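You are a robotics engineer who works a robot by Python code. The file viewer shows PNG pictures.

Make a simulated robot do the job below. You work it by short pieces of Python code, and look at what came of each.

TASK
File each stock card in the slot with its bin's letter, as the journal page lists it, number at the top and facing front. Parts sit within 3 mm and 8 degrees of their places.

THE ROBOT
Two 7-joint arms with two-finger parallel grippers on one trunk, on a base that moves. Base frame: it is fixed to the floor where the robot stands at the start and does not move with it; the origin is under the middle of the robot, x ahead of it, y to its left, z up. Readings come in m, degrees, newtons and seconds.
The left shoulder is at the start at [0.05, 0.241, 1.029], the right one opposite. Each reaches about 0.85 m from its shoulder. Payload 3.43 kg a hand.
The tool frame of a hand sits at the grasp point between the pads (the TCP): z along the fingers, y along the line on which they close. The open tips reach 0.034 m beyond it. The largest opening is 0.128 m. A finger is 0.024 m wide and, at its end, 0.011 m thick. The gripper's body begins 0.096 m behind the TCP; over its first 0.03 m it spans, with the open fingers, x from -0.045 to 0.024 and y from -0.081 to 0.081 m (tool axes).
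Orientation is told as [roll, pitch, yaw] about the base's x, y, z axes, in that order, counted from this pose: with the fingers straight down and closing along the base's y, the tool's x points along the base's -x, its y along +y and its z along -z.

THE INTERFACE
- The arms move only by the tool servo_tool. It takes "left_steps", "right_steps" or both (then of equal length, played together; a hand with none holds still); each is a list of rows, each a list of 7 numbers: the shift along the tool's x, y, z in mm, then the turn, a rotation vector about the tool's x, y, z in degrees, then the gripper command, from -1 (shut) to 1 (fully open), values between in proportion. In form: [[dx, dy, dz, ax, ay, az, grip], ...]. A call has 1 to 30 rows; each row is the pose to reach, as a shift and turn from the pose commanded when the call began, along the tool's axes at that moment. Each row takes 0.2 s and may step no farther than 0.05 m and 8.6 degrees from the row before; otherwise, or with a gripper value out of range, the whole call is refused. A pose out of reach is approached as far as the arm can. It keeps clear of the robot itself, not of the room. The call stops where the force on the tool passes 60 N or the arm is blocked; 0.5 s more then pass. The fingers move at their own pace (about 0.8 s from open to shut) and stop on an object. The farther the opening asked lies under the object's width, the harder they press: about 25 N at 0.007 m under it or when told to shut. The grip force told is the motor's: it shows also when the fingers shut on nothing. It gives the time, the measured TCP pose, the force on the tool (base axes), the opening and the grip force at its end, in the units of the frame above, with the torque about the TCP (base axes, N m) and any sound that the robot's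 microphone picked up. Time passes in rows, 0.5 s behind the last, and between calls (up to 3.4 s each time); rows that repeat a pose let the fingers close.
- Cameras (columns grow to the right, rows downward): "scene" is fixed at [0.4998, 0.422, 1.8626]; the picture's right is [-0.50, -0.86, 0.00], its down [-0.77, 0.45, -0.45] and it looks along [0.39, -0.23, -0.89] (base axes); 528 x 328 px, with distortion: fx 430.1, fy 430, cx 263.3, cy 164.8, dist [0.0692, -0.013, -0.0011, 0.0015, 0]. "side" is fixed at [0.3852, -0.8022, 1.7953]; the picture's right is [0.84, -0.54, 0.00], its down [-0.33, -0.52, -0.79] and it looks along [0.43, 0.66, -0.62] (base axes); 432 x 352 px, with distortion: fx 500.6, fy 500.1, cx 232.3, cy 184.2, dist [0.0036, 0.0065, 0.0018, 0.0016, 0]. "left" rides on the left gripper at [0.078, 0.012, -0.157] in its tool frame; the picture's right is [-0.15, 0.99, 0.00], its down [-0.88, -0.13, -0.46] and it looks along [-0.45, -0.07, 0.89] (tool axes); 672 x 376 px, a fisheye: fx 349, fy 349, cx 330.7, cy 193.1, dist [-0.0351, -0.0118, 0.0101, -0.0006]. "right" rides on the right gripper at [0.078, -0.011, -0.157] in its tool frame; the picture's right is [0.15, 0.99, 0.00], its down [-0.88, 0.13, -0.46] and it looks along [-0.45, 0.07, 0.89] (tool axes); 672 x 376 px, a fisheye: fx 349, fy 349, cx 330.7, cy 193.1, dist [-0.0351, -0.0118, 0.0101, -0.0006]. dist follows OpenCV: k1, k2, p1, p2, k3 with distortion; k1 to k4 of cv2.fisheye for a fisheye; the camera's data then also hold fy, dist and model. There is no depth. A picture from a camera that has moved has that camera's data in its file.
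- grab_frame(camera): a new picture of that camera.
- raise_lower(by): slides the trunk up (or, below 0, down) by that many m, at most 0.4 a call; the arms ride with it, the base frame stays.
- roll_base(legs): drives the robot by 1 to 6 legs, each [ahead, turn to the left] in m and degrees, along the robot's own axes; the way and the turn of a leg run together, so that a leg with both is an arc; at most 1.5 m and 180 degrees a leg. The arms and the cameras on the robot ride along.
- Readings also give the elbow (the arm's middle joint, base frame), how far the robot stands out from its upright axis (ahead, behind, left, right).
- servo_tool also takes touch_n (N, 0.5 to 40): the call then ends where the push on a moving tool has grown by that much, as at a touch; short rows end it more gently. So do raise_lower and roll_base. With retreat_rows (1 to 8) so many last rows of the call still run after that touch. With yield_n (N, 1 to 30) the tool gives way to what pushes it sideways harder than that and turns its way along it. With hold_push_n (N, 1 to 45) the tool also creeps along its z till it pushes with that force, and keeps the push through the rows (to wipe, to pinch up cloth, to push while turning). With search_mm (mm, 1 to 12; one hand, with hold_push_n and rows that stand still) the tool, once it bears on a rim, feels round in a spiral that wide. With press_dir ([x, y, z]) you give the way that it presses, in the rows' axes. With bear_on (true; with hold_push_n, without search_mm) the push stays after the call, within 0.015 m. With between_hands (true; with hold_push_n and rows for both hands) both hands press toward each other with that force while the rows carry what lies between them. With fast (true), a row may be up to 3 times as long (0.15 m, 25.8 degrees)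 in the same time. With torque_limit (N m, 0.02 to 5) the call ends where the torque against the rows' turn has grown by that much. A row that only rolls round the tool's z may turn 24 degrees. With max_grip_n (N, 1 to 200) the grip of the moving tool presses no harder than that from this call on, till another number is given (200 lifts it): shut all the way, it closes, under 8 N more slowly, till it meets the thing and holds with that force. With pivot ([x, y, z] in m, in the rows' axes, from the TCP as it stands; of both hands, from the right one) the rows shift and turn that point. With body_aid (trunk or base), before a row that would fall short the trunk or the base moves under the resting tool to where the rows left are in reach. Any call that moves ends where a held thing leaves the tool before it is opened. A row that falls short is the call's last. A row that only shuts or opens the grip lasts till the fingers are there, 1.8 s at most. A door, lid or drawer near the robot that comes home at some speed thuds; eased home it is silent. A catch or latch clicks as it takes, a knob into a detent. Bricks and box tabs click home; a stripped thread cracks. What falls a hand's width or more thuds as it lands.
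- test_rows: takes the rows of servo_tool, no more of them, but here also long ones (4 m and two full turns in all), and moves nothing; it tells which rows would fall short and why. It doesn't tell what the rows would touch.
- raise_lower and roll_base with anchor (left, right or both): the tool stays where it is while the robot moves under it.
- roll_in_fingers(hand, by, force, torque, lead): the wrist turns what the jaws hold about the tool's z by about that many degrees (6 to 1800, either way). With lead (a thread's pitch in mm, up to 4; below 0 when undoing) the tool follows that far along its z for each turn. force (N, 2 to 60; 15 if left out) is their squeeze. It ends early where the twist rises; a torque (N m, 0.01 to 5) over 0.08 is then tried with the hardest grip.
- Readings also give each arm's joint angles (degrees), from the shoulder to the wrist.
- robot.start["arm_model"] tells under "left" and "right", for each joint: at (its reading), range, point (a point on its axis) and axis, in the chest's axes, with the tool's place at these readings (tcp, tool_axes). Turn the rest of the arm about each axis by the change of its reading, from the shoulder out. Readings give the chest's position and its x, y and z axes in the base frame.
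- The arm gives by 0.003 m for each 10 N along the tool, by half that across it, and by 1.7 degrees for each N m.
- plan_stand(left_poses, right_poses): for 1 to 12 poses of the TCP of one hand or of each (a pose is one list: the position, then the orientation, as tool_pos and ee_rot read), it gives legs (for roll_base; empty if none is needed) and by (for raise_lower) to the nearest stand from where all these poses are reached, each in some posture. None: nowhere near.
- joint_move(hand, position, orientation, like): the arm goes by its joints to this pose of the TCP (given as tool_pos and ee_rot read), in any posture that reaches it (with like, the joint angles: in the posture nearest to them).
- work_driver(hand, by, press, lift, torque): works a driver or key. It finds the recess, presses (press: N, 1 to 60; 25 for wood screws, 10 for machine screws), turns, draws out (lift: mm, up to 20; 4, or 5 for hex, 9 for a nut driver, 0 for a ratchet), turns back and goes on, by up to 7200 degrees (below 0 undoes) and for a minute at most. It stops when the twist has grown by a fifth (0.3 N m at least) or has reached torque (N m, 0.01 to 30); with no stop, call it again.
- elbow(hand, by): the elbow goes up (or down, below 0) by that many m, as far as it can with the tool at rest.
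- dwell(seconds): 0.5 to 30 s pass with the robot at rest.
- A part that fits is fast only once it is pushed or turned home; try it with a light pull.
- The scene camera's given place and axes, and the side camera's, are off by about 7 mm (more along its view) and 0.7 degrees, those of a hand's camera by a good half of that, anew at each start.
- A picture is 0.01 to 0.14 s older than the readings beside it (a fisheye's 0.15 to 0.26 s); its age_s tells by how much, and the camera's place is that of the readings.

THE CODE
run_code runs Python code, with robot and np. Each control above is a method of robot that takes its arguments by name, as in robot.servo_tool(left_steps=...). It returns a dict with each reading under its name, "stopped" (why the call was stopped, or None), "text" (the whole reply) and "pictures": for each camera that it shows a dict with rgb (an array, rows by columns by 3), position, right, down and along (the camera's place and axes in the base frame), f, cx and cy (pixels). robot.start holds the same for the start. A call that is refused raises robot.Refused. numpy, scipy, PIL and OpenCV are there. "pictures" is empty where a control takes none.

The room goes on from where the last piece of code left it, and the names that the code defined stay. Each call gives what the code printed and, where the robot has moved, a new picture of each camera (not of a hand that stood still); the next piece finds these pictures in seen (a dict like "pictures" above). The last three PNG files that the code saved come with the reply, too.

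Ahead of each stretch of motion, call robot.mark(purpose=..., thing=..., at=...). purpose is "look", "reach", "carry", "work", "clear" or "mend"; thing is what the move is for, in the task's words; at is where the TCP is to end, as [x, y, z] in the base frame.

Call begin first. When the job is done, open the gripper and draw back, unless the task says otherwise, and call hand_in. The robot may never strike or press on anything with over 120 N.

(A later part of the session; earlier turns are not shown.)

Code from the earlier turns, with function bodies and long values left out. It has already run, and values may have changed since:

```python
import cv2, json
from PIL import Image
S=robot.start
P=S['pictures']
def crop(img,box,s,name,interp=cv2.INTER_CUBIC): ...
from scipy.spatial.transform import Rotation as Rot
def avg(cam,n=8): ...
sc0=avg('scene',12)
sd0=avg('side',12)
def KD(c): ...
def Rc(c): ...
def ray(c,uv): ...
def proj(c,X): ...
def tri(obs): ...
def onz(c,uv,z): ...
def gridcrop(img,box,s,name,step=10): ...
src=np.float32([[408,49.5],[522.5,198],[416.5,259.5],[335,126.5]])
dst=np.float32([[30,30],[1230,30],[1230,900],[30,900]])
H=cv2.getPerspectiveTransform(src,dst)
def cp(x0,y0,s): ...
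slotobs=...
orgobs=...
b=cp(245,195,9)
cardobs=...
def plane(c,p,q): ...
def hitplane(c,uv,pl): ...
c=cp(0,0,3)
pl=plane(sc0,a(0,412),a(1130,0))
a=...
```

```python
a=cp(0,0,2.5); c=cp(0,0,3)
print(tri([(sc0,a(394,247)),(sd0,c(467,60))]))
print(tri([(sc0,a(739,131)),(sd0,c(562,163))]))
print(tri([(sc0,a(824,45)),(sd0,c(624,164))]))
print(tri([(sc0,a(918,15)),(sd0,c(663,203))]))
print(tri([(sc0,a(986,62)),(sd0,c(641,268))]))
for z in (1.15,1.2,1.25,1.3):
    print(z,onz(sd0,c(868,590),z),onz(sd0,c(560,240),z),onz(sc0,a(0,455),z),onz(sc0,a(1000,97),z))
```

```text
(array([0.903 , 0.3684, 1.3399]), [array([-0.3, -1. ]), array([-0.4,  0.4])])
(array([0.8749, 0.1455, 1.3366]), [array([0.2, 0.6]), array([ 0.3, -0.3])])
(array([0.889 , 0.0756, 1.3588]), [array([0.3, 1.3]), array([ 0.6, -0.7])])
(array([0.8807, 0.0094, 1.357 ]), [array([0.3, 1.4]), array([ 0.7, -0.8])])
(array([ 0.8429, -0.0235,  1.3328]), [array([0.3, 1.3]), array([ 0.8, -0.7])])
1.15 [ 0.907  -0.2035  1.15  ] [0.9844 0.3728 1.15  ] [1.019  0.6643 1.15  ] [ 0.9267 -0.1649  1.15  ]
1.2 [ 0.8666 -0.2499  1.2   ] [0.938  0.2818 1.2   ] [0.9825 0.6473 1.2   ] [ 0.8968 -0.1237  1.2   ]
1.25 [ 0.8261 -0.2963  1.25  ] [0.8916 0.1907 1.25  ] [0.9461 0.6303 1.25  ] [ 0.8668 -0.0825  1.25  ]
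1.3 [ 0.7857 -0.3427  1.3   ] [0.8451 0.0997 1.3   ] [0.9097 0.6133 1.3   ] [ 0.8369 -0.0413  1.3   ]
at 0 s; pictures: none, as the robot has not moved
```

```python
import time
def stand(res):
    if res['legs'] is None: return None
    x=y=h=0
    for d,t in res['legs']:
        x+=d*np.cos(np.radians(h+t/2)); y+=d*np.sin(np.radians(h+t/2)); h+=t
    return round(x,3),round(y,3),round(h,1),res['by'],'edge',round((0.4622+0.137*(y+0.2488)-x)*0.99,3)
t0=time.time()
for y in (-0.1,0.1,0.3,0.5):
  for dx in (0.40,0.46,0.52,0.58,0.64):
    x=0.4622+0.137*(y+0.2488)+dx
    print(y,dx,'L',stand(robot.plan_stand(left_poses=[[x,y,0.92,0,0,83]])),'R',stand(robot.plan_stand(right_poses=[[x,y,0.92,0,0,83]])),round(time.time()-t0))
```

```text
-0.1 0.4 L (np.float64(0.225), np.float64(0.0), -60.0, 0.0, 'edge', np.float64(0.269)) R (np.float64(0.3), np.float64(0.15), 15.0, 0.0, 'edge', np.float64(0.215)) 1
-0.1 0.46 L (np.float64(0.225), np.float64(0.0), -90.0, 0.1, 'edge', np.float64(0.269)) R (np.float64(0.225), np.float64(0.0), 60.0, 0.1, 'edge', np.float64(0.269)) 2
-0.1 0.52 L (np.float64(0.3), np.float64(0.075), -90.0, -0.1, 'edge', np.float64(0.204)) R (np.float64(0.225), np.float64(0.0), 60.0, 0.1, 'edge', np.float64(0.269)) 2
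-0.1 0.58 L None R None 3
-0.1 0.64 L None R None 4
0.1 0.4 L (np.float64(0.3), np.float64(0.075), -30.0, 0.1, 'edge', np.float64(0.204)) R (np.float64(0.375), np.float64(0.3), 0.0, 0.1, 'edge', np.float64(0.161)) 5
0.1 0.46 L (np.float64(0.225), np.float64(0.0), -60.0, 0.1, 'edge', np.float64(0.269)) R (np.float64(0.3), np.float64(0.15), 60.0, -0.1, 'edge', np.float64(0.215)) 6
0.1 0.52 L (np.float64(0.3), np.float64(0.225), -90.0, 0.1, 'edge', np.float64(0.225)) R (np.float64(0.3), np.float64(0.3), 60.0, 0.1, 'edge', np.float64(0.235)) 7
0.1 0.58 L (np.float64(0.3), np.float64(0.225), -90.0, 0.1, 'edge', np.float64(0.225)) R (np.float64(0.3), np.float64(0.3), 60.0, 0.1, 'edge', np.float64(0.235)) 7
0.1 0.64 L None R None 8
0.3 0.4 L (np.float64(0.3), np.float64(0.075), -30.0, 0.1, 'edge', np.float64(0.204)) R (np.float64(0.3), np.float64(0.375), 30.0, 0.1, 'edge', np.float64(0.245)) 9
0.3 0.46 L (np.float64(0.3), np.float64(0.3), -60.0, 0.0, 'edge', np.float64(0.235)) R (np.float64(0.3), np.float64(0.3), 60.0, 0.0, 'edge', np.float64(0.235)) 10
0.3 0.52 L (np.float64(0.3), np.float64(0.3), -60.0, 0.1, 'edge', np.float64(0.235)) R (np.float64(0.3), np.float64(0.3), 60.0, 0.1, 'edge', np.float64(0.235)) 11
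0.3 0.58 L (np.float64(0.3), np.float64(0.3), -90.0, 0.1, 'edge', np.float64(0.235)) R (np.float64(0.3), np.float64(0.225), 90.0, 0.1, 'edge', np.float64(0.225)) 12
0.3 0.64 L None R None 13
0.5 0.4 L (np.float64(0.375), np.float64(0.3), -15.0, 0.1, 'edge', np.float64(0.161)) R (np.float64(0.375), np.float64(0.6), 15.0, 0.1, 'edge', np.float64(0.202)) 14
0.5 0.46 L (np.float64(0.3), np.float64(0.375), -60.0, 0.1, 'edge', np.float64(0.245)) R (np.float64(0.3), np.float64(0.525), 60.0, 0.1, 'edge', np.float64(0.266)) 14
0.5 0.52 L (np.float64(0.3), np.float64(0.375), -60.0, 0.1, 'edge', np.float64(0.245)) R (np.float64(0.975), np.float64(1.125), 0.0, -0.1, 'edge', np.float64(-0.321)) 15
0.5 0.58 L (np.float64(0.375), np.float64(0.525), -90.0, -0.1, 'edge', np.float64(0.192)) R (np.float64(0.975), np.float64(1.125), 0.0, -0.1, 'edge', np.float64(-0.321)) 16
0.5 0.64 L (np.float64(0.975), np.float64(1.125), -90.0, 0.1, 'edge', np.float64(-0.321)) R (np.float64(0.975), np.float64(1.125), 0.0, -0.1, 'edge', np.float64(-0.321)) 16
at 0 s; pictures: scene, side
```

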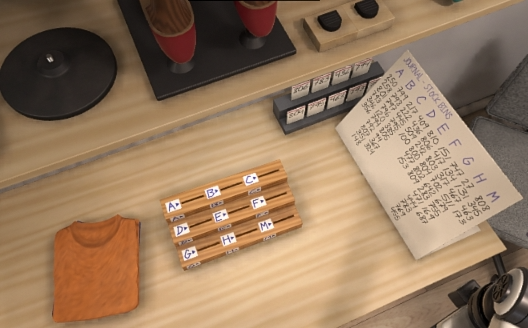

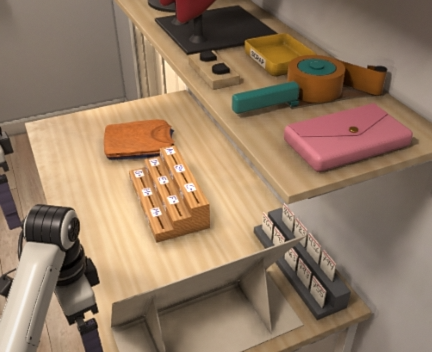

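```python
R0=np.diag([-1.,1.,-1.])
def Rtool(rpy): return Rot.from_euler('xyz',rpy,degrees=True).as_matrix()@R0
def rpy_of(R): return Rot.from_matrix(R@R0.T).as_euler('xyz',degrees=True)
def overlay(cam,box,s,name,segs,img=None):
    x0,y0,x1,y1=box
    im=cam['rgb'] if img is None else img
    c=cv2.resize(np.ascontiguousarray(im[y0:y1,x0:x1]),None,fx=s,fy=s,interpolation=cv2.INTER_CUBIC)
    for pts,col in segs:
        pts=np.array(pts,float).reshape(-1,3)
        if len(pts)>1: pts=np.vstack([np.linspace(p,q,8) for p,q in zip(pts[:-1],pts[1:])])
        u=(proj(cam,pts)-[x0,y0]+.5)*s
        if len(u)==1: cv2.circle(c,tuple(int(v) for v in u[0]),3,col,-1)
        else: cv2.polylines(c,[np.int32(u*16)],False,col,1,cv2.LINE_AA,4)
    Image.fromarray(c).save(name)
p=np.array(S['right_tool_pos']); R=Rtool(S['right_ee_rot'])
def rect(z,x0,x1,y0,y1): return [p+R@np.array(v) for v in [(x0,y0,z),(x1,y0,z),(x1,y1,z),(x0,y1,z),(x0,y0,z)]]
segs=[(rect(-.096,-.045,.024,-.081,.081),(0,255,0)),(rect(-.126,-.045,.024,-.081,.081),(0,255,0)),(rect(-.181,-.04,.04,-.04,.04),(255,0,0)),(rect(-.236,-.04,.04,-.04,.04),(255,255,0)),([p,p+R@[0,0,-.3]],(0,255,255)),([p+R@[.078,-.011,-.157]],(255,0,255))]
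overlay(sd0,(0,190,130,352),7,'a.png',segs)
crop(sd0['rgb'],(0,190,130,352),7,'b.png')
crop(sc0['rgb'],(410,240,528,328),8,'c.png')
L0=P['left'];Rr0=P['right']
print('leg foot R',onz(L0,(238,87),0),onz(Rr0,(324,57),0),'leg foot L',onz(L0,(535,92),0))
print('leg R up',tri([(L0,(238,87)),(Rr0,(324,57))]))
print('cabinet',onz(L0,(140,35),0),'chair wheel',onz(L0,(143,68),0.03),onz(Rr0,(265,80),0.03),onz(Rr0,(225,8),0.03),'seat',onz(Rr0,(250,135),.47),onz(L0,(68,75),.47))
c=cp(0,0,3)
print('gusset foot',onz(sd0,c(813,992),.802),onz(sd0,c(718,845),.802),onz(sd0,c(437,950),.802))
```

```text
leg foot R [ 0.4993 -0.2373  0.    ] [ 0.4788 -0.2439  0.    ] leg foot L [0.6464 0.9609 0.    ]
leg R up (array([ 0.4905, -0.2426, -0.0143]), [array([-0.9, -2.5]), array([-0. ,  2.9])])
cabinet [ 0.1837 -0.6062  0.    ] chair wheel [ 0.3238 -0.6062  0.03  ] [ 0.5805 -0.4344  0.03  ] [ 0.3331 -0.6052  0.03  ] seat [ 0.637  -0.3844  0.47  ] [ 0.2654 -0.6198  0.47  ]
gusset foot [ 0.8472 -0.2495  0.802 ] [ 0.8669 -0.0848  0.802 ] [ 0.617  -0.0542  0.802 ]
at 0 s; pictures: a.png, b.png, c.png
```

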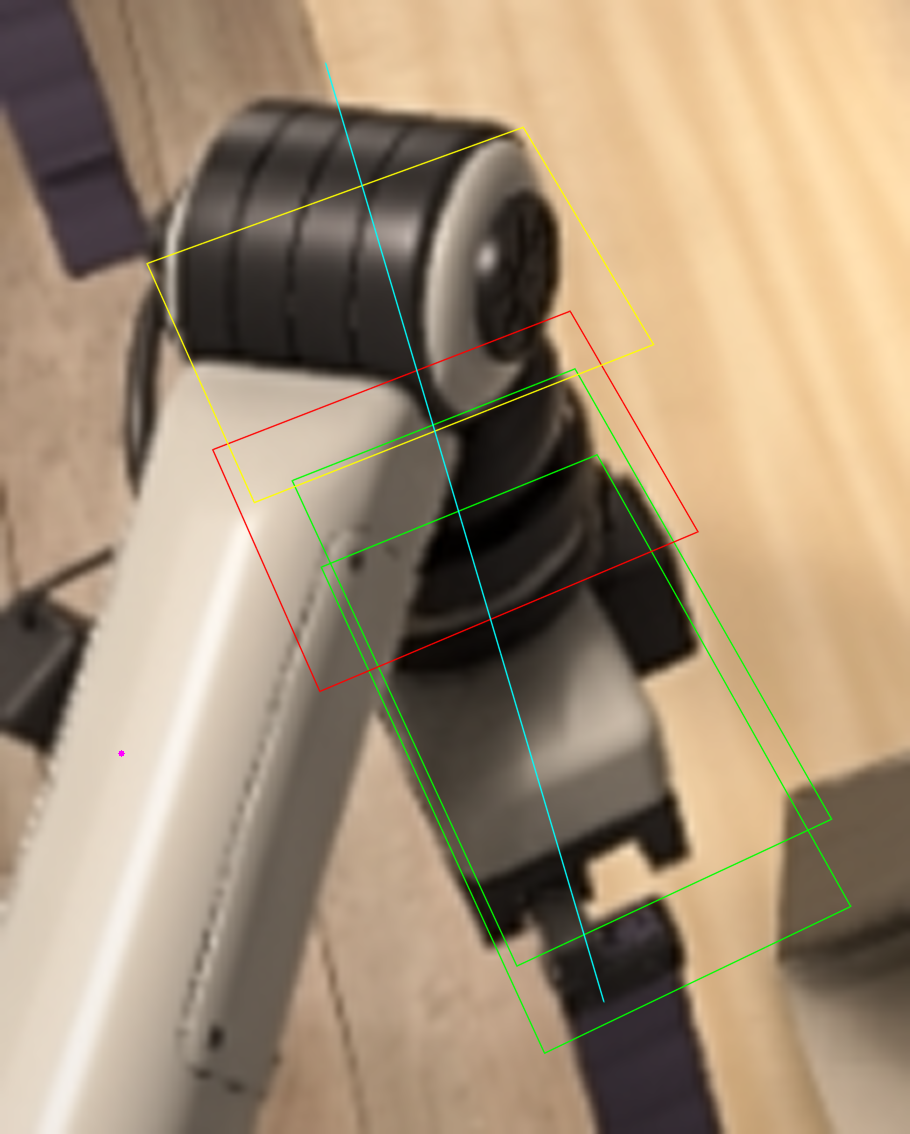

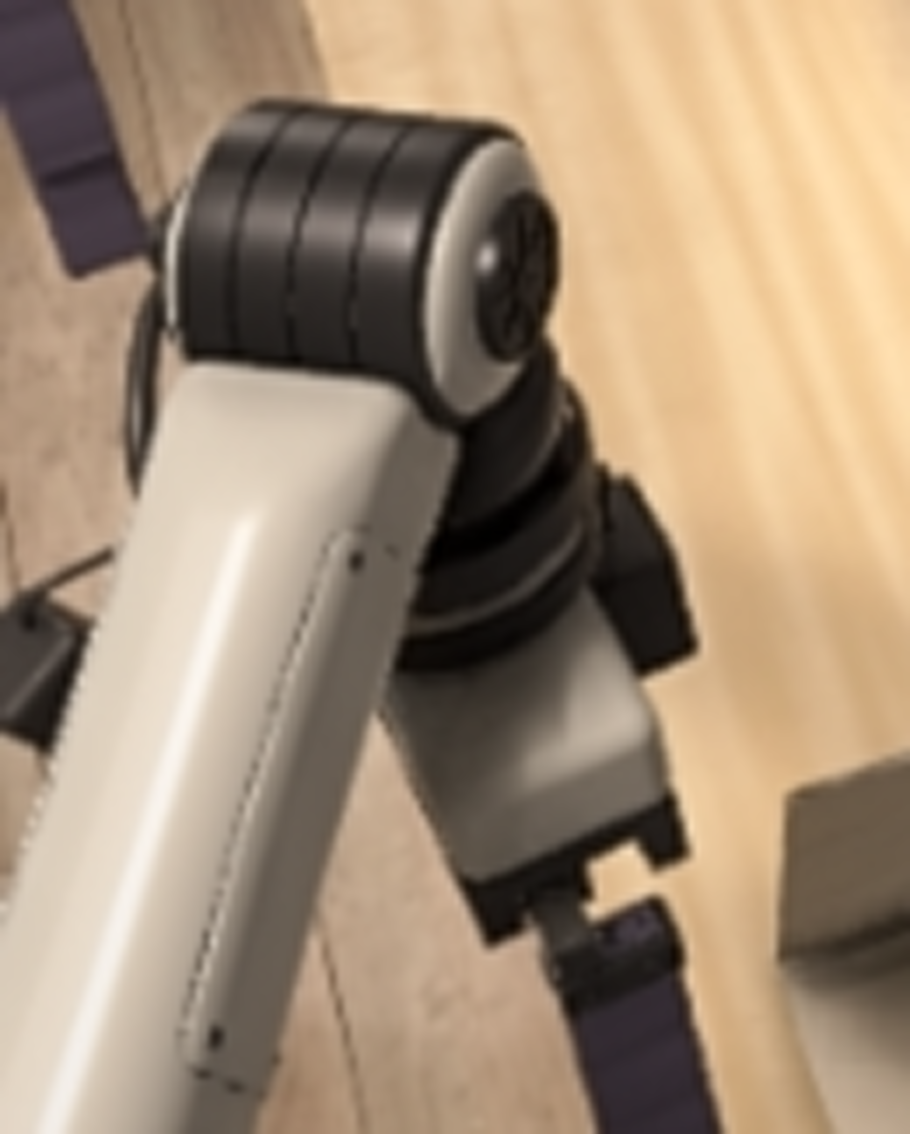

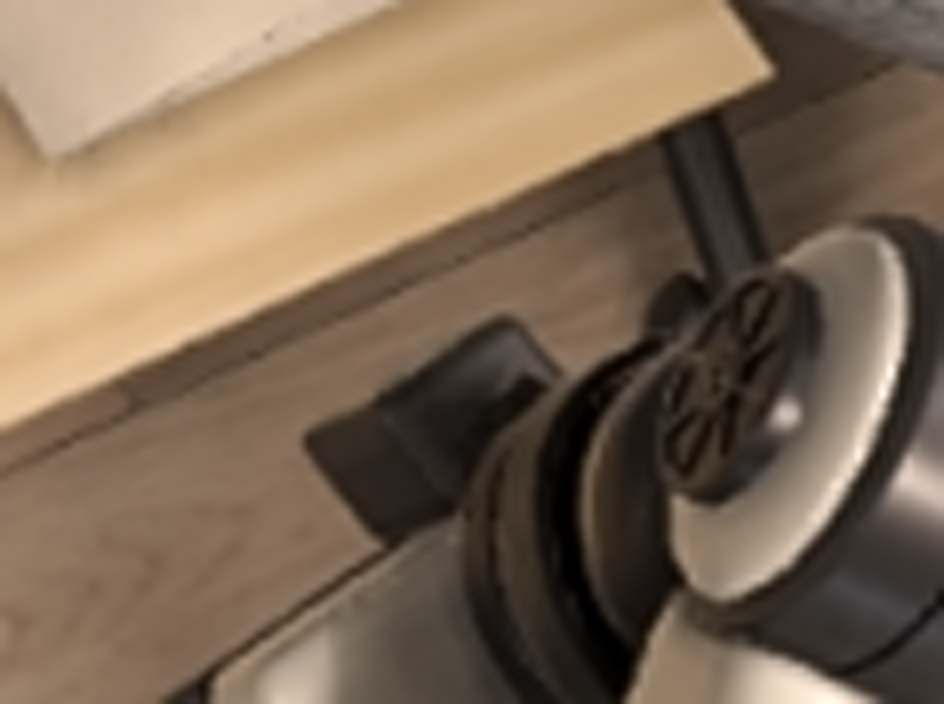

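```python
AM=S['arm_model']
def rodr(a,t):
    K=np.array([[0,-a[2],a[1]],[a[2],0,-a[0]],[-a[1],a[0],0]]); return np.eye(3)+np.sin(t)*K+(1-np.cos(t))*K@K
class Arm:
    def __init__(s,h):
        m=AM[h]; s.q0=np.radians(m['at']); s.rng=np.radians(m['range']); s.pt=np.array(m['point']); s.ax=np.array(m['axis']); s.ax/=np.linalg.norm(s.ax,axis=1)[:,None]
        s.tcp=np.array(m['tcp']); s.R=Rot.from_matrix(np.array(m['tool_axes']).T).as_matrix()
    def fk(s,q):
        R=np.eye(3);t=np.zeros(3);pts=[];axs=[]
        for i in range(7):
            pts.append(R@s.pt[i]+t); axs.append(R@s.ax[i])
            Ri=rodr(s.ax[i],q[i]-s.q0[i]); t=t+R@(s.pt[i]-Ri@s.pt[i]); R=R@Ri
        return R@s.tcp+t,R@s.R,np.array(pts),np.array(axs)
arms={h:Arm(h) for h in ('left','right')}
for h in arms:
    p,R,pts,axs=arms[h].fk(np.zeros(7)); print(h,p,'\n',R,'\n',np.c_[pts,axs])
```

```text
left [ 0.05    0.2414 -0.846 ] 
 [[-1.      0.0002  0.    ]
 [ 0.0002  1.     -0.    ]
 [-0.     -0.     -1.    ]] 
 [[ 0.05    0.1768  0.      0.     -1.      0.    ]
 [ 0.05    0.2412  0.      1.      0.     -0.0001]
 [ 0.05    0.2412 -0.0929  0.     -0.      1.    ]
 [ 0.07    0.2412 -0.31   -0.0001 -1.      0.    ]
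 [ 0.05    0.2413 -0.406  -0.     -0.0001  1.    ]
 [ 0.05    0.2413 -0.61   -0.0001 -1.     -0.    ]
 [ 0.05    0.2413 -0.665  -0.      0.      1.    ]]
right [ 0.05   -0.2411 -0.8461] 
 [[-1.      0.     -0.    ]
 [ 0.      1.      0.0001]
 [ 0.      0.0001 -1.    ]] 
 [[ 0.05   -0.1767  0.      0.     -1.      0.    ]
 [ 0.05   -0.2411  0.     -1.      0.      0.0001]
 [ 0.05   -0.2411 -0.0931 -0.      0.0001 -1.    ]
 [ 0.07   -0.2411 -0.31   -0.     -1.     -0.0001]
 [ 0.0499 -0.2411 -0.4061  0.      0.0002 -1.    ]
 [ 0.05   -0.2411 -0.6101  0.     -1.     -0.0002]
 [ 0.05   -0.2411 -0.6651 -0.      0.0001 -1.    ]]
at 0 s; pictures: none, as the robot has not moved
```

```python
LIM=np.array(AM['left']['range'])
def Rz(a): return rodr(np.array([0,0,1.]),np.radians(a))
def Ry(a): return rodr(np.array([0,1.,0]),np.radians(a))
def Rx(a): return rodr(np.array([1.,0,0]),np.radians(a))
E0=np.array([.02,0,-.31]);F0=np.array([-.02,0,-.30])
Q4=np.linspace(7.6,144,600); D4=np.array([np.linalg.norm(E0+Ry(-q)@F0) for q in Q4])
PSI=np.arange(-180,180,5.)
def ik_all(hand,st,p,R,psi=PSI):
    # st=(x,y,heading,chest z); returns q (n,7), margin, elbow, wrist, dist
    sg=1 if hand=='left' else -1
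    B=Rz(st[2]); sh=np.array([st[0],st[1],st[3]])+B@[.05,sg*.2412,0]
    W=p-R[:,2]*.236; w=B.T@(W-sh); D=np.linalg.norm(w)
    if D>D4[0] or D<D4[-1]: return None
    q4=np.interp(-D,-D4,Q4); w0=E0+Ry(-q4)@F0
    a=w0/np.linalg.norm(w0); e=E0-a*(E0@a); e/=np.linalg.norm(e); M0=np.c_[a,e,np.cross(a,e)]
    b=w/D; up=np.array([0,0,1.])-b*b[2]; up/=np.linalg.norm(up); out=np.cross(up,b)*sg
    ps=np.radians(psi); ev=np.cos(ps)[:,None]*out+np.sin(ps)[:,None]*up   # psi 0: elbow out, 90: up
    M=np.stack([np.tile(b,(len(ps),1)),ev,np.cross(b,ev)],2); U=M@M0.T
    eu=Rot.from_matrix(U).as_euler('YXZ',degrees=True)
    qa=np.c_[-eu[:,0],sg*eu[:,1],sg*eu[:,2]]; qb=np.c_[qa[:,0]+180,180-qa[:,1],qa[:,2]+180]
    Wr=np.transpose(U@Ry(-q4),(0,2,1))@(B.T@R@R0.T)
    ew=Rot.from_matrix(Wr).as_euler('ZYZ',degrees=True)
    wa=np.c_[sg*ew[:,0],-ew[:,1],sg*ew[:,2]]; wb=np.c_[wa[:,0]+180,-wa[:,1],wa[:,2]+180]
    qs=np.stack([np.c_[s_,np.full(len(ps),q4),w_] for s_ in (qa,qb) for w_ in (wb,wa)]); qs=(qs+180)%360-180
    mg=np.minimum(qs-LIM[:,0],LIM[:,1]-qs); mg[...,3]=np.minimum(LIM[3,1]-q4,90)
    el=sh+(U@E0)@B.T
    return dict(q=qs,mg=mg.min(2),el=el,W=W,D=D,sh=sh,psi=psi)
r=ik_all('right',(0,0,0,1.0277),np.array(S['right_tool_pos']),Rtool(S['right_ee_rot']))
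i=np.argmin(np.linalg.norm(r['el']-S['right_elbow'],axis=1)); print(PSI[i],r['q'][:,i],S['right_joint angles'])
r=ik_all('left',(0,0,0,1.0277),np.array(S['left_tool_pos']),Rtool(S['left_ee_rot']))
i=np.argmin(np.linalg.norm(r['el']-S['left_elbow'],axis=1)); print(PSI[i],r['q'][:,i],S['left_joint angles'])
def cardR(yaw,tilt,camside=-1):
    # yaw: rack yaw (deg, about -7); tilt: lean of the wrist to the left; camside -1: camera on the right/upper side
    n=Rz(yaw)@[1,0,0]; u=Rz(yaw)@[0,1,0]; zz=np.array([0,0,1.]); t=np.radians(tilt)
    z=-(np.sin(t)*u+np.cos(t)*zz); x=camside*(np.cos(t)*u-np.sin(t)*zz); return np.c_[x,np.cross(z,x),z]
YR=-7.2;YO=-9.3
uR=Rz(YR)@[0,1,0];nR=Rz(YR)@[1,0,0]
ctop={k:d*nR+s*uR+[0,0,z] for k,(s,d,z) in {'809':(.138,1.02,.879),'795':(.074,1.02,.879),'463':(.0095,1.02,.879),'793':(-.054,1.02,.879),'755':(-.117,1.02,.879),'806':(.106,1.0645,.919),'783':(.042,1.0645,.919),'436':(-.021,1.0645,.919),'799':(-.086,1.0645,.919)}.items()}
slot={k:np.mean([tri([(sc0,p),(sd0,q)])[0] for p,q in v],0) for k,v in slotobs.items()}
job={'809':'F','795':'C','463':'M','793':'A','755':'H','806':'E','783':'G','436':'D','799':'B'}
def posescore(hand,st,p,R,wb=(0,1)):
    r=ik_all(hand,st,p,R,PSI[::2])
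    if r is None: return -50
    el=r['el']; ok=(el[:,2]>0.98)&(el[:,2]<1.23)
    m=np.where(ok[None],r['mg'][[0,2]],-40).max()
    return min(m,(0.611-r['D'])*1000,40)
def cardscore(hand,st,k,tilts,cs=-1):
    best=(-99,None)
    for t in tilts:
        Rp=cardR(YR,t,cs);Rq=cardR(YO,t,cs); off=uR*0.027*min(1,t/45)
        s=min(posescore(hand,st,ctop[k]+off,Rp),posescore(hand,st,slot[job[k]]+off+[0,0,.06],Rq))
        if s>best[0]: best=(round(s),t)
    return best
T={k:(0,15,30,45) for k in job}; T['755']=(40,50);T['793']=(30,45);T['463']=(20,30,45)
import warnings; warnings.filterwarnings('ignore')
t0=time.time();out=[]
for hand,hs in (('left',(-37,-52,-67,-82,-97)),('right',(23,38,53,68,83))):
  for h in hs:
    for y in np.arange(-0.1,0.5,0.075):
      x=0.4622+0.137*(y+0.2488)-0.20
      if np.hypot(x-.49,y+.24)<.36: continue
      for z in (1.1,1.2):
        st=(x,y,h,z); sc=[]
        for k in ('799','755','793','436','783'):
            sc.append(cardscore(hand,st,k,T[k]))
            if sc[-1][0]<-20: break
        out.append((min(s[0] for s in sc),hand,np.round(st,3),sc))
out.sort(key=lambda o:-o[0])
for o in [o for o in out if o[1]=='left'][:8]+[o for o in out if o[1]=='right'][:8]: print(o)
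print(time.time()-t0)
```

```text
0.0 [[ 122.7813   38.2689  -88.502    81.6162  -66.1053  114.5424 -130.9357]
 [ 122.7813   38.2689  -88.502    81.6162  113.8947 -114.5424   49.0643]
 [ -57.2187  141.7311   91.498    81.6162  -66.1053  114.5424 -130.9357]
 [ -57.2187  141.7311   91.498    81.6162  113.8947 -114.5424   49.0643]] [121.9, 38.3, -87.1, 81.7, -66.7, 115.2, -130.6]
10.0 [[ 130.9048   23.0261  -88.5272   73.4603  -56.1593  115.7907 -120.8517]
 [ 130.9048   23.0261  -88.5272   73.4603  123.8407 -115.7907   59.1483]
 [ -49.0952  156.9739   91.4728   73.4603  -56.1593  115.7907 -120.8517]
 [ -49.0952  156.9739   91.4728   73.4603  123.8407 -115.7907   59.1483]] [131.4, 23.3, -89.5, 73.9, -55.8, 115.2, -121.2]
(8, 'left', array([  0.313,   0.125, -52.   ,   1.1  ]), [(15, 45), (8, 50), (23, 45), (16, 45), (9, 45)])
(7, 'left', array([  0.313,   0.125, -67.   ,   1.1  ]), [(8, 15), (7, 40), (16, 45), (7, 45), (12, 0)])
(7, 'left', array([  0.324,   0.2  , -67.   ,   1.2  ]), [(10, 45), (13, 50), (7, 45), (7, 30), (12, 30)])
(5, 'left', array([  0.313,   0.125, -52.   ,   1.2  ]), [(5, 45), (15, 40), (27, 45), (21, 45), (13, 45)])
(5, 'left', array([  0.313,   0.125, -67.   ,   1.2  ]), [(8, 45), (11, 40), (13, 45), (5, 15), (12, 0)])
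(3, 'left', array([  0.334,   0.275, -82.   ,   1.2  ]), [(10, 45), (15, 40), (3, 45), (7, 45), (14, 15)])
(2, 'left', array([  0.334,   0.275, -67.   ,   1.1  ]), [(6, 45), (8, 50), (8, 30), (2, 45), (9, 30)])
(2, 'left', array([  0.313,   0.125, -82.   ,   1.2  ]), [(2, 0), (8, 40), (3, 45), (4, 0), (15, 0)])
(19, 'right', array([ 0.313,  0.125, 83.   ,  1.1  ]), [(29, 45), (19, 50), (26, 30), (26, 30), (20, 45)])
(18, 'right', array([ 0.313,  0.125, 83.   ,  1.2  ]), [(31, 45), (18, 50), (24, 30), (23, 30), (23, 45)])
(18, 'right', array([ 0.324,  0.2  , 83.   ,  1.1  ]), [(29, 45), (18, 50), (29, 30), (25, 45), (19, 45)])
(18, 'right', array([ 0.324,  0.2  , 83.   ,  1.2  ]), [(30, 45), (18, 50), (28, 30), (24, 45), (19, 45)])
(14, 'right', array([ 0.334,  0.275, 83.   ,  1.2  ]), [(14, 45), (17, 40), (31, 45), (22, 45), (14, 45)])
(13, 'right', array([ 0.324,  0.2  , 68.   ,  1.2  ]), [(15, 45), (13, 40), (18, 45), (14, 45), (16, 0)])
(13, 'right', array([ 0.334,  0.275, 83.   ,  1.1  ]), [(25, 45), (16, 40), (30, 45), (21, 45), (13, 45)])
(10, 'right', array([ 0.334,  0.275, 68.   ,  1.1  ]), [(16, 30), (10, 40), (19, 45), (11, 45), (13, 15)])
1.7560505867004395
at 0 s; pictures: none, as the robot has not moved
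```

```python
def sd_(p): p=np.array(p); return np.round([p@uR,p@nR,p[2]],4)
c=cp(0,0,3)
print('shelf back edge',[sd_(onz(sd0,c(*p),1.33)) for p in [(1296,375),(1165,282),(745,0),(900,100)]])
print('shelf front',[sd_(onz(sd0,c(*p),1.33)) for p in [(868,590),(560,240),(352,0)]],[sd_(onz(sc0,p,1.33)) for p in [(0,182),(400,38.8)]])
print('table back',[sd_(onz(sd0,c(*p),.8)) for p in [(1115,935),(1020,825),(845,605),(558,270)]],[sd_(onz(sc0,p,.8)) for p in [(0,194),(200,124)]])
print('baseboard right cam',[sd_(onz(Rr0,p,0)) for p in [(200,200),(265,216)]],[sd_(onz(Rr0,p,0.1)) for p in [(200,207),(265,225)]])
crop(sc0['rgb'],(400,0,528,140),7,'a.png')
crop(Rr0['rgb'],(130,120,330,290),5,'b.png')
crop(sd0['rgb'],(300,230,432,352),7,'c.png')
```

```text
shelf back edge [array([-0.2076,  1.1335,  1.33  ]), array([-0.0812,  1.1398,  1.33  ]), array([0.5462, 1.1508, 1.33  ]), array([0.2648, 1.1504, 1.33  ])]
shelf front [array([-0.2722,  0.8019,  1.33  ]), array([0.1471, 0.8052, 1.33  ]), array([0.7096, 0.8123, 1.33  ])] [array([0.7091, 0.8042, 1.33  ]), array([0.086 , 0.8133, 1.33  ])]
table back [array([-0.1974,  1.1202,  0.8   ]), array([-0.0669,  1.1195,  0.8   ]), array([0.2585, 1.1316, 0.8   ]), array([1.079 , 1.1353, 0.8   ])] [array([0.9406, 1.1282, 0.8   ]), array([0.3883, 1.1314, 0.8   ])]
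baseboard right cam [array([-0.5381,  1.1838,  0.    ]), array([-0.2519,  1.1807,  0.    ])] [array([-0.5066,  1.1514,  0.1   ]), array([-0.2394,  1.1572,  0.1   ])]
at 0 s; pictures: a.png, b.png, c.png
```

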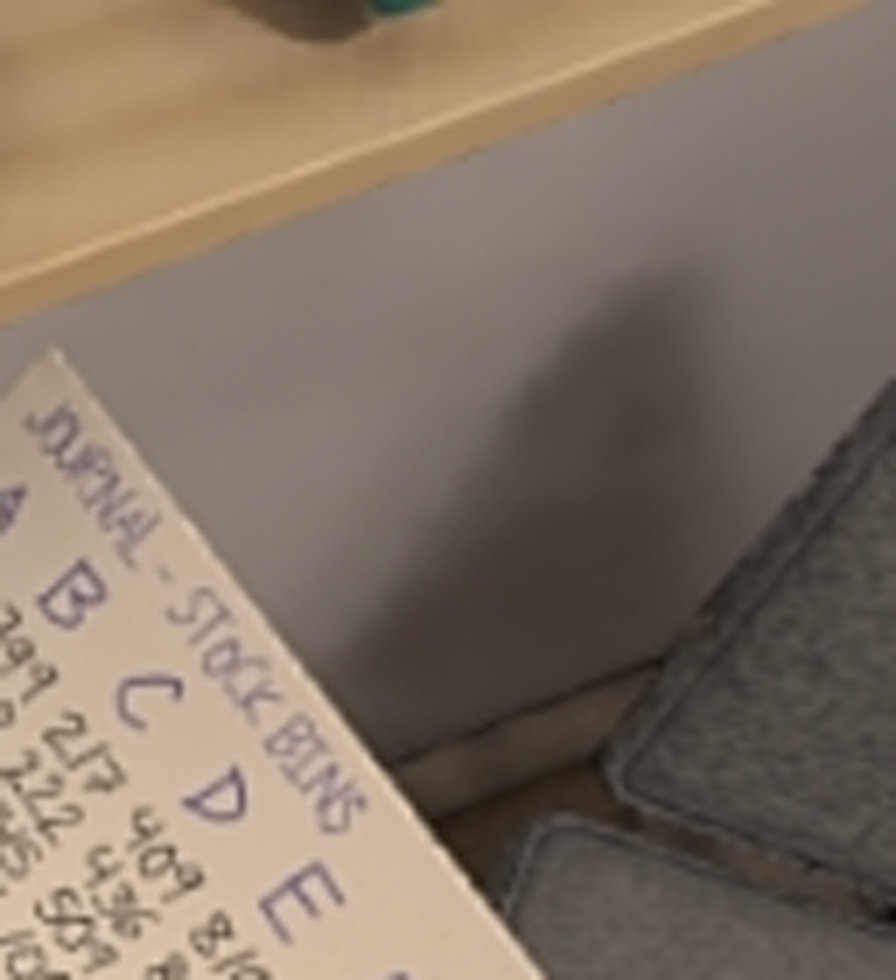

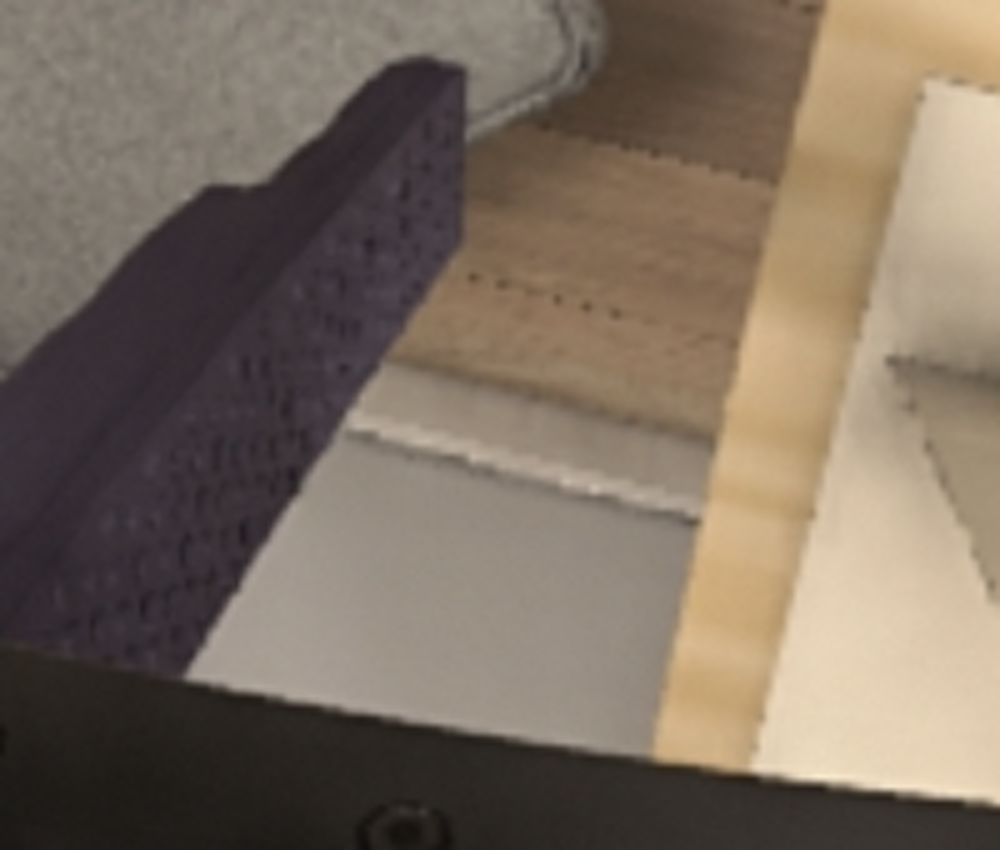

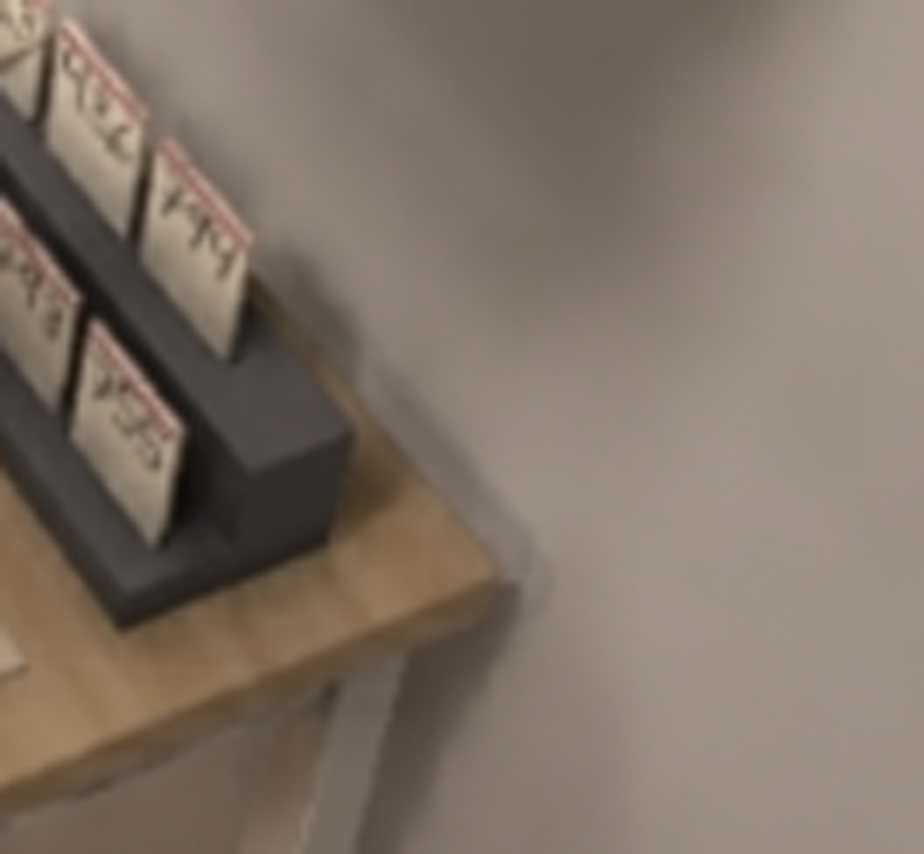

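```python
print('table front (left cam)',[sd_(onz(L0,p,.8)) for p in [(117,146),(300,133),(400,132),(660,146)]],[sd_(onz(Rr0,p,.8)) for p in [(305,84),(450,123),(600,187)]])
# rail corners in the tool frame
pR=np.array(S['right_tool_pos']);RR=Rtool(S['right_ee_rot'])
for uv in [(89,237),(555,290),(35,368)]:
    d=RR.T@ray(Rr0,uv); o=RR.T@(Rr0['position']-pR); print(uv,o+d*(.024-o[0])/d[0])
def boxpts(x,y,z,n=(3,5,2)): return np.array(np.meshgrid(np.linspace(*x,n[0]),np.linspace(*y,n[1]),np.linspace(*z,n[2]))).reshape(3,-1).T
GP=np.vstack([boxpts((-.024,.024),(-.081,.081),(-.126,-.096),(4,13,3)),boxpts((-.024,.024),(-.055,.055),(-.145,-.14),(4,9,1)),boxpts((-.047,-.02),(-.025,.025),(-.165,-.096),(2,3,4)),boxpts((.06,.115),(-.05,.04),(-.195,-.15),(3,6,3))])
FP=boxpts((-.012,.012),(-.025,.025),(-.09,.034),(2,2,8))
def toSD(X): return np.c_[X@uR,X@nR,X[:,2]]
def dbox(Q,lo,hi):
    a=np.maximum(np.array(lo)-Q,Q-np.array(hi)); return np.linalg.norm(np.maximum(a,0),axis=1)+np.minimum(a.max(1),0)
WALL=1.145
def obst(X):
    Q=toSD(X); e=np.array([-.149,.254])/np.hypot(.149,.254)
    Qp=np.c_[(Q[:,0]-.033)*e[0]+(Q[:,2]-.8)*e[1],Q[:,1],(Q[:,0]-.033)*e[1]-(Q[:,2]-.8)*e[0]]
    return dict(shelf=dbox(Q,(-.28,.80,1.303),(2,1.2,1.6)),wall=WALL-Q[:,1],page=dbox(Qp,(0,.54,-.004),(.297,.968,0)),table=dbox(Q,(-.2,.49,0),(1.1,1.13,.805)),
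      org=np.minimum.reduce([dbox(Q,(.24,.73+.054*i,.7),(.565,.905,.838+.029*i+.06)) for i in range(3)]))
def armclear(p,R,el,sh):
    W=p-R[:,2]*.236
    parts={'hand':(p+GP@R.T,0),'wrist':(np.linspace(p-R[:,2]*.15,W,4),np.array([.035,.035,.04,.055])),'fore':(np.linspace(el,W,9),.047),'upper':(np.linspace(sh,el,8),.058)}
    o={}
    for pn,(X,r) in parts.items():
        for k,v in obst(X).items():
            m=(v-r).min()
            if k not in o or m<o[k][0]: o[k]=(round(float(m),3),pn)
    return o
def drive(legs,st=(0,0,0)):
    x,y,h=st; out=[(x,y,h)]
    for d,t in legs:
        for i in range(20):
            x+=d/20*np.cos(np.radians(h+t/40)); y+=d/20*np.sin(np.radians(h+t/40)); h+=t/20; out.append((x,y,h))
    return np.array(out)
for legs in ([[.13,0],[.29,83]],[[.20,15],[.20,68]],[[.17,12],[.25,71]],[[.22,22],[.19,61]]):
    tr=drive(legs); worst={}
    for x,y,h in tr:
        B=Rz(h); o_=np.array([x,y,.07])
        o=armclear(o_+B@pR,B@RR,o_+B@np.array(S['right_elbow']),o_+B@[.05,-.241,1.028])
        for k,v in o.items():
            if k not in worst or v<worst[k]: worst[k]=v
    print(legs,tr[-1],sd_([*tr[-1][:2],0]),'leg',np.hypot(tr[:,0]-.49,tr[:,1]+.24).min().round(3),worst)
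st=(.325,.18,83,1.098)
for k in job:
    for t in (0,15,30,45):
        s=''
        for nm,p,R in (('pick',ctop[k]+uR*.027*t/45,cardR(YR,t)),('put',slot[job[k]]+uR*.027*t/45+[0,0,.06],cardR(YO,t))):
            r=ik_all('right',st,p,R)
            if r is None: s+=nm+' none '; continue
            m=r['mg'][0]; ok=PSI[m>2]; i=np.argmax(np.where((r['el'][:,2]<1.23)&(r['el'][:,2]>.95),m,-99))
            cl=armclear(p,R,r['el'][i],r['sh'])
            s+=f"{nm} D{r['D']:.3f} psi {ok.min() if len(ok) else None}..{ok.max() if len(ok) else None} best {PSI[i]} q{np.round(r['q'][0,i]).astype(int)} page {cl['page'][0]} | "
        print(k,t,s)
```

```text
table front (left cam) [array([-0.1839,  0.4751,  0.8   ]), array([0.1321, 0.4734, 0.8   ]), array([0.2771, 0.4736, 0.8   ]), array([0.9102, 0.4681, 0.8   ])] [array([-0.1982,  0.4781,  0.8   ]), array([-0.0068,  0.4725,  0.8   ]), array([0.3233, 0.4744, 0.8   ])]
(89, 237) [ 0.024  -0.066  -0.0976]
(555, 290) [ 0.024   0.065  -0.0973]
(35, 368) [ 0.024  -0.0558 -0.1389]
[[0.13, 0], [0.29, 83]] [ 0.3287  0.1758 83.    ] [0.2156 0.3041 0.    ] leg 0.369 {'shelf': (0.009, 'fore'), 'wall': (0.308, 'upper'), 'page': (0.034, 'upper'), 'table': (0.235, 'upper'), 'org': (0.21, 'upper')}
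[[0.2, 15], [0.2, 68]] [ 0.3214  0.1683 83.    ] [0.2072 0.2978 0.    ] leg 0.376 {'shelf': (0.01, 'fore'), 'wall': (0.312, 'upper'), 'page': (0.037, 'upper'), 'table': (0.235, 'upper'), 'org': (0.213, 'upper')}
[[0.17, 12], [0.25, 71]] [ 0.3271  0.1905 83.    ] [0.23   0.3006 0.    ] leg 0.381 {'shelf': (0.012, 'fore'), 'wall': (0.312, 'upper'), 'page': (0.04, 'upper'), 'table': (0.235, 'upper'), 'org': (0.212, 'upper')}
[[0.22, 22], [0.19, 61]] [ 0.3249  0.1855 83.    ] [0.2247 0.2991 0.    ] leg 0.385 {'shelf': (0.011, 'fore'), 'wall': (0.311, 'upper'), 'page': (0.041, 'upper'), 'table': (0.235, 'upper'), 'org': (0.212, 'upper')}
809 0 pick D0.497 psi -180.0..175.0 best 155.0 q[131  64  71  79  69  76  38] page 0.108 | put D0.277 psi -180.0..175.0 best -180.0 q[ 96  21  76 134  78  95  27] page 0.259 | 
809 15 pick D0.483 psi -180.0..175.0 best 155.0 q[121  55  83  83  59  64  47] page 0.165 | put D0.291 psi -180.0..175.0 best -180.0 q[ 95   8  80 131  70  83  43] page 0.297 | 
809 30 pick D0.479 psi -180.0..175.0 best 155.0 q[113  49  93  84  44  55  63] page 0.218 | put D0.316 psi -180.0..175.0 best -180.0 q[ 93   0  85 125  59  77  60] page 0.297 | 
809 45 pick D0.486 psi -180.0..175.0 best -175.0 q[79 42 97 82 58 66 65] page 0.241 | put D0.348 psi -180.0..175.0 best 150.0 q[114  -1 108 118  24  60  98] page 0.297 | 
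795 0 pick D0.518 psi -180.0..175.0 best 165.0 q[131  74  62  72  77  83  32] page 0.053 | put D0.336 psi -180.0..175.0 best 165.0 q[113  23  74 121  69  85  36] page 0.273 | 
795 15 pick D0.495 psi -180.0..175.0 best 160.0 q[122  64  76  79  64  66  40] page 0.11 | put D0.347 psi -180.0..175.0 best -180.0 q[ 98  16  76 118  67  86  46] page 0.297 | 
795 30 pick D0.483 psi -180.0..175.0 best 160.0 q[111  57  88  83  52  55  53] page 0.162 | put D0.366 psi -180.0..175.0 best -180.0 q[ 95   9  81 114  56  79  60] page 0.297 | 
795 45 pick D0.482 psi -180.0..175.0 best 145.0 q[119  53  98  83  14  44  85] page 0.185 | put D0.392 psi -180.0..175.0 best 150.0 q[116   7 103 108  20  64  96] page 0.297 | 
463 0 pick D0.546 psi -180.0..175.0 best -180.0 q[140  88  39  61  89  92  30] page 0.012 | put none 
463 15 pick D0.516 psi -180.0..175.0 best 165.0 q[127  74  66  72  69  69  35] page 0.055 | put D0.238 psi -180.0..175.0 best -180.0 q[ 92  -1  84 142  74  81  42] page 0.297 | 
463 30 pick D0.495 psi -180.0..175.0 best 165.0 q[110  66  85  79  59  56  44] page 0.107 | put D0.271 psi -180.0..175.0 best -180.0 q[ 90 -11  90 135  63  75  62] page 0.297 | 
463 45 pick D0.487 psi -180.0..175.0 best 155.0 q[112  60  94  82  30  42  69] page 0.13 | put D0.311 psi -180.0..175.0 best 145.0 q[117  -7 118 126  25  55 106] page 0.297 | 
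793 0 pick D0.579 psi -155.0..-155.0 best -155.0 q[ -61   74 -142   45  113  101   35] page 0.0 | put D0.406 psi -180.0..175.0 best 165.0 q[110   4  87 104  70  86  74] page 0.297 | 
793 15 pick D0.542 psi -180.0..175.0 best -180.0 q[108  87  72  62  82  78  31] page 0.012 | put D0.447 psi -180.0..175.0 best 155.0 q[116   3  98  94  49  80  92] page 0.297 | 
793 30 pick D0.515 psi -180.0..175.0 best 170.0 q[109  76  81  73  65  58  38] page 0.052 | put D0.489 psi -180.0..175.0 best 150.0 q[115   6 107  81  33  84 107] page 0.297 | 
793 45 pick D0.499 psi -180.0..175.0 best 160.0 q[110  68  91  78  39  41  59] page 0.075 | put D0.530 psi -180.0..175.0 best 135.0 q[116  13 122  67  10  93 124] page 0.297 | 
755 0 pick none put D0.253 psi -180.0..175.0 best -180.0 q[ 93  -6  83 139  82  93  49] page 0.297 | 
755 15 pick D0.575 psi -160.0..-160.0 best -160.0 q[ -59   76 -139   47  100   86   33] page 0.002 | put D0.294 psi -180.0..175.0 best -160.0 q[ 74 -11  73 130  79 104  61] page 0.297 | 
755 30 pick D0.541 psi -180.0..175.0 best 175.0 q[113  87  72  63  70  61  35] page -0.002 | put D0.341 psi -180.0..175.0 best 150.0 q[116 -12 112 120  41  65  98] page 0.297 | 
755 45 pick D0.519 psi -180.0..175.0 best 165.0 q[108  78  88  71  47  42  51] page 0.021 | put D0.389 psi -180.0..175.0 best 145.0 q[114  -9 121 109  25  71 116] page 0.297 | 
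806 0 pick D0.552 psi -180.0..175.0 best 165.0 q[139  74  52  59  74  88  44] page 0.115 | put D0.305 psi -180.0..175.0 best -180.0 q[ 96   4  79 128  79  95  50] page 0.297 | 
806 15 pick D0.534 psi -180.0..175.0 best 160.0 q[127  64  70  66  59  74  51] page 0.167 | put D0.339 psi -180.0..175.0 best -175.0 q[ 91  -3  79 120  71  92  63] page 0.297 | 
806 30 pick D0.525 psi -180.0..175.0 best 160.0 q[116  58  83  69  45  65  62] page 0.211 | put D0.378 psi -180.0..175.0 best 155.0 q[113  -5 103 111  40  71  92] page 0.297 | 
806 45 pick D0.525 psi -180.0..175.0 best 165.0 q[102  53  93  69  35  61  74] page 0.234 | put D0.419 psi -180.0..175.0 best 145.0 q[115  -1 116 101  20  74 113] page 0.297 | 
783 0 pick D0.574 psi -165.0..-165.0 best -165.0 q[ -59   89 -137   48  101  101   43] page 0.072 | put D0.315 psi -180.0..175.0 best 155.0 q[116 -14 103 126  72  71  76] page 0.297 | 
783 15 pick D0.549 psi -180.0..175.0 best 170.0 q[128  75  59  60  68  79  44] page 0.116 | put D0.368 psi -180.0..175.0 best 155.0 q[114 -15 107 114  57  72  95] page 0.297 | 
783 30 pick D0.532 psi -180.0..175.0 best 165.0 q[116  66  77  66  52  65  54] page 0.156 | put D0.421 psi -180.0..175.0 best 145.0 q[117 -10 119 100  36  74 115] page 0.297 | 
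783 45 pick D0.525 psi -180.0..175.0 best 160.0 q[110  60  90  69  31  55  71] page 0.179 | put D0.473 psi -180.0..175.0 best 140.0 q[112  -4 126  86  22  85 128] page 0.297 | 
436 0 pick D0.602 psi None..None best -130.0 q[ -76   69 -153   28  138  106   52] page 0.044 | put D0.358 psi -180.0..175.0 best -180.0 q[ 96  -5  82 116  81  95  70] page 0.297 | 
436 15 pick D0.570 psi -180.0..-95.0 best -170.0 q[113  89  56  50  87  87  41] page 0.075 | put D0.405 psi -180.0..175.0 best 155.0 q[115  -6 102 105  52  76  93] page 0.297 | 
436 30 pick D0.547 psi -180.0..175.0 best 170.0 q[120  75  68  61  58  66  48] page 0.102 | put D0.453 psi -180.0..175.0 best 150.0 q[114  -3 110  92  36  80 109] page 0.297 | 
436 45 pick D0.533 psi -180.0..175.0 best 165.0 q[109  68  86  66  38  54  63] page 0.125 | put D0.499 psi -180.0..175.0 best 145.0 q[110   2 118  78  21  90 121] page 0.297 | 
799 0 pick none put D0.359 psi -180.0..175.0 best 160.0 q[115  10  83 116  67  81  57] page 0.297 | 
799 15 pick D0.599 psi None..None best -135.0 q[ -71   71 -153   31  121   96   48] page 0.023 | put D0.388 psi -180.0..175.0 best 170.0 q[106   6  84 109  60  83  68] page 0.297 | 
799 30 pick D0.569 psi -180.0..175.0 best -175.0 q[97 88 77 51 73 72 44] page 0.047 | put D0.421 psi -180.0..175.0 best 155.0 q[114   4  99 101  36  74  91] page 0.297 | 
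799 45 pick D0.548 psi -180.0..175.0 best 170.0 q[108  78  82  60  46  54  57] page 0.069 | put D0.455 psi -180.0..175.0 best 145.0 q[116   7 111  91  16  78 109] page 0.297 |
at 0 s; pictures: none, as the robot has not moved
```

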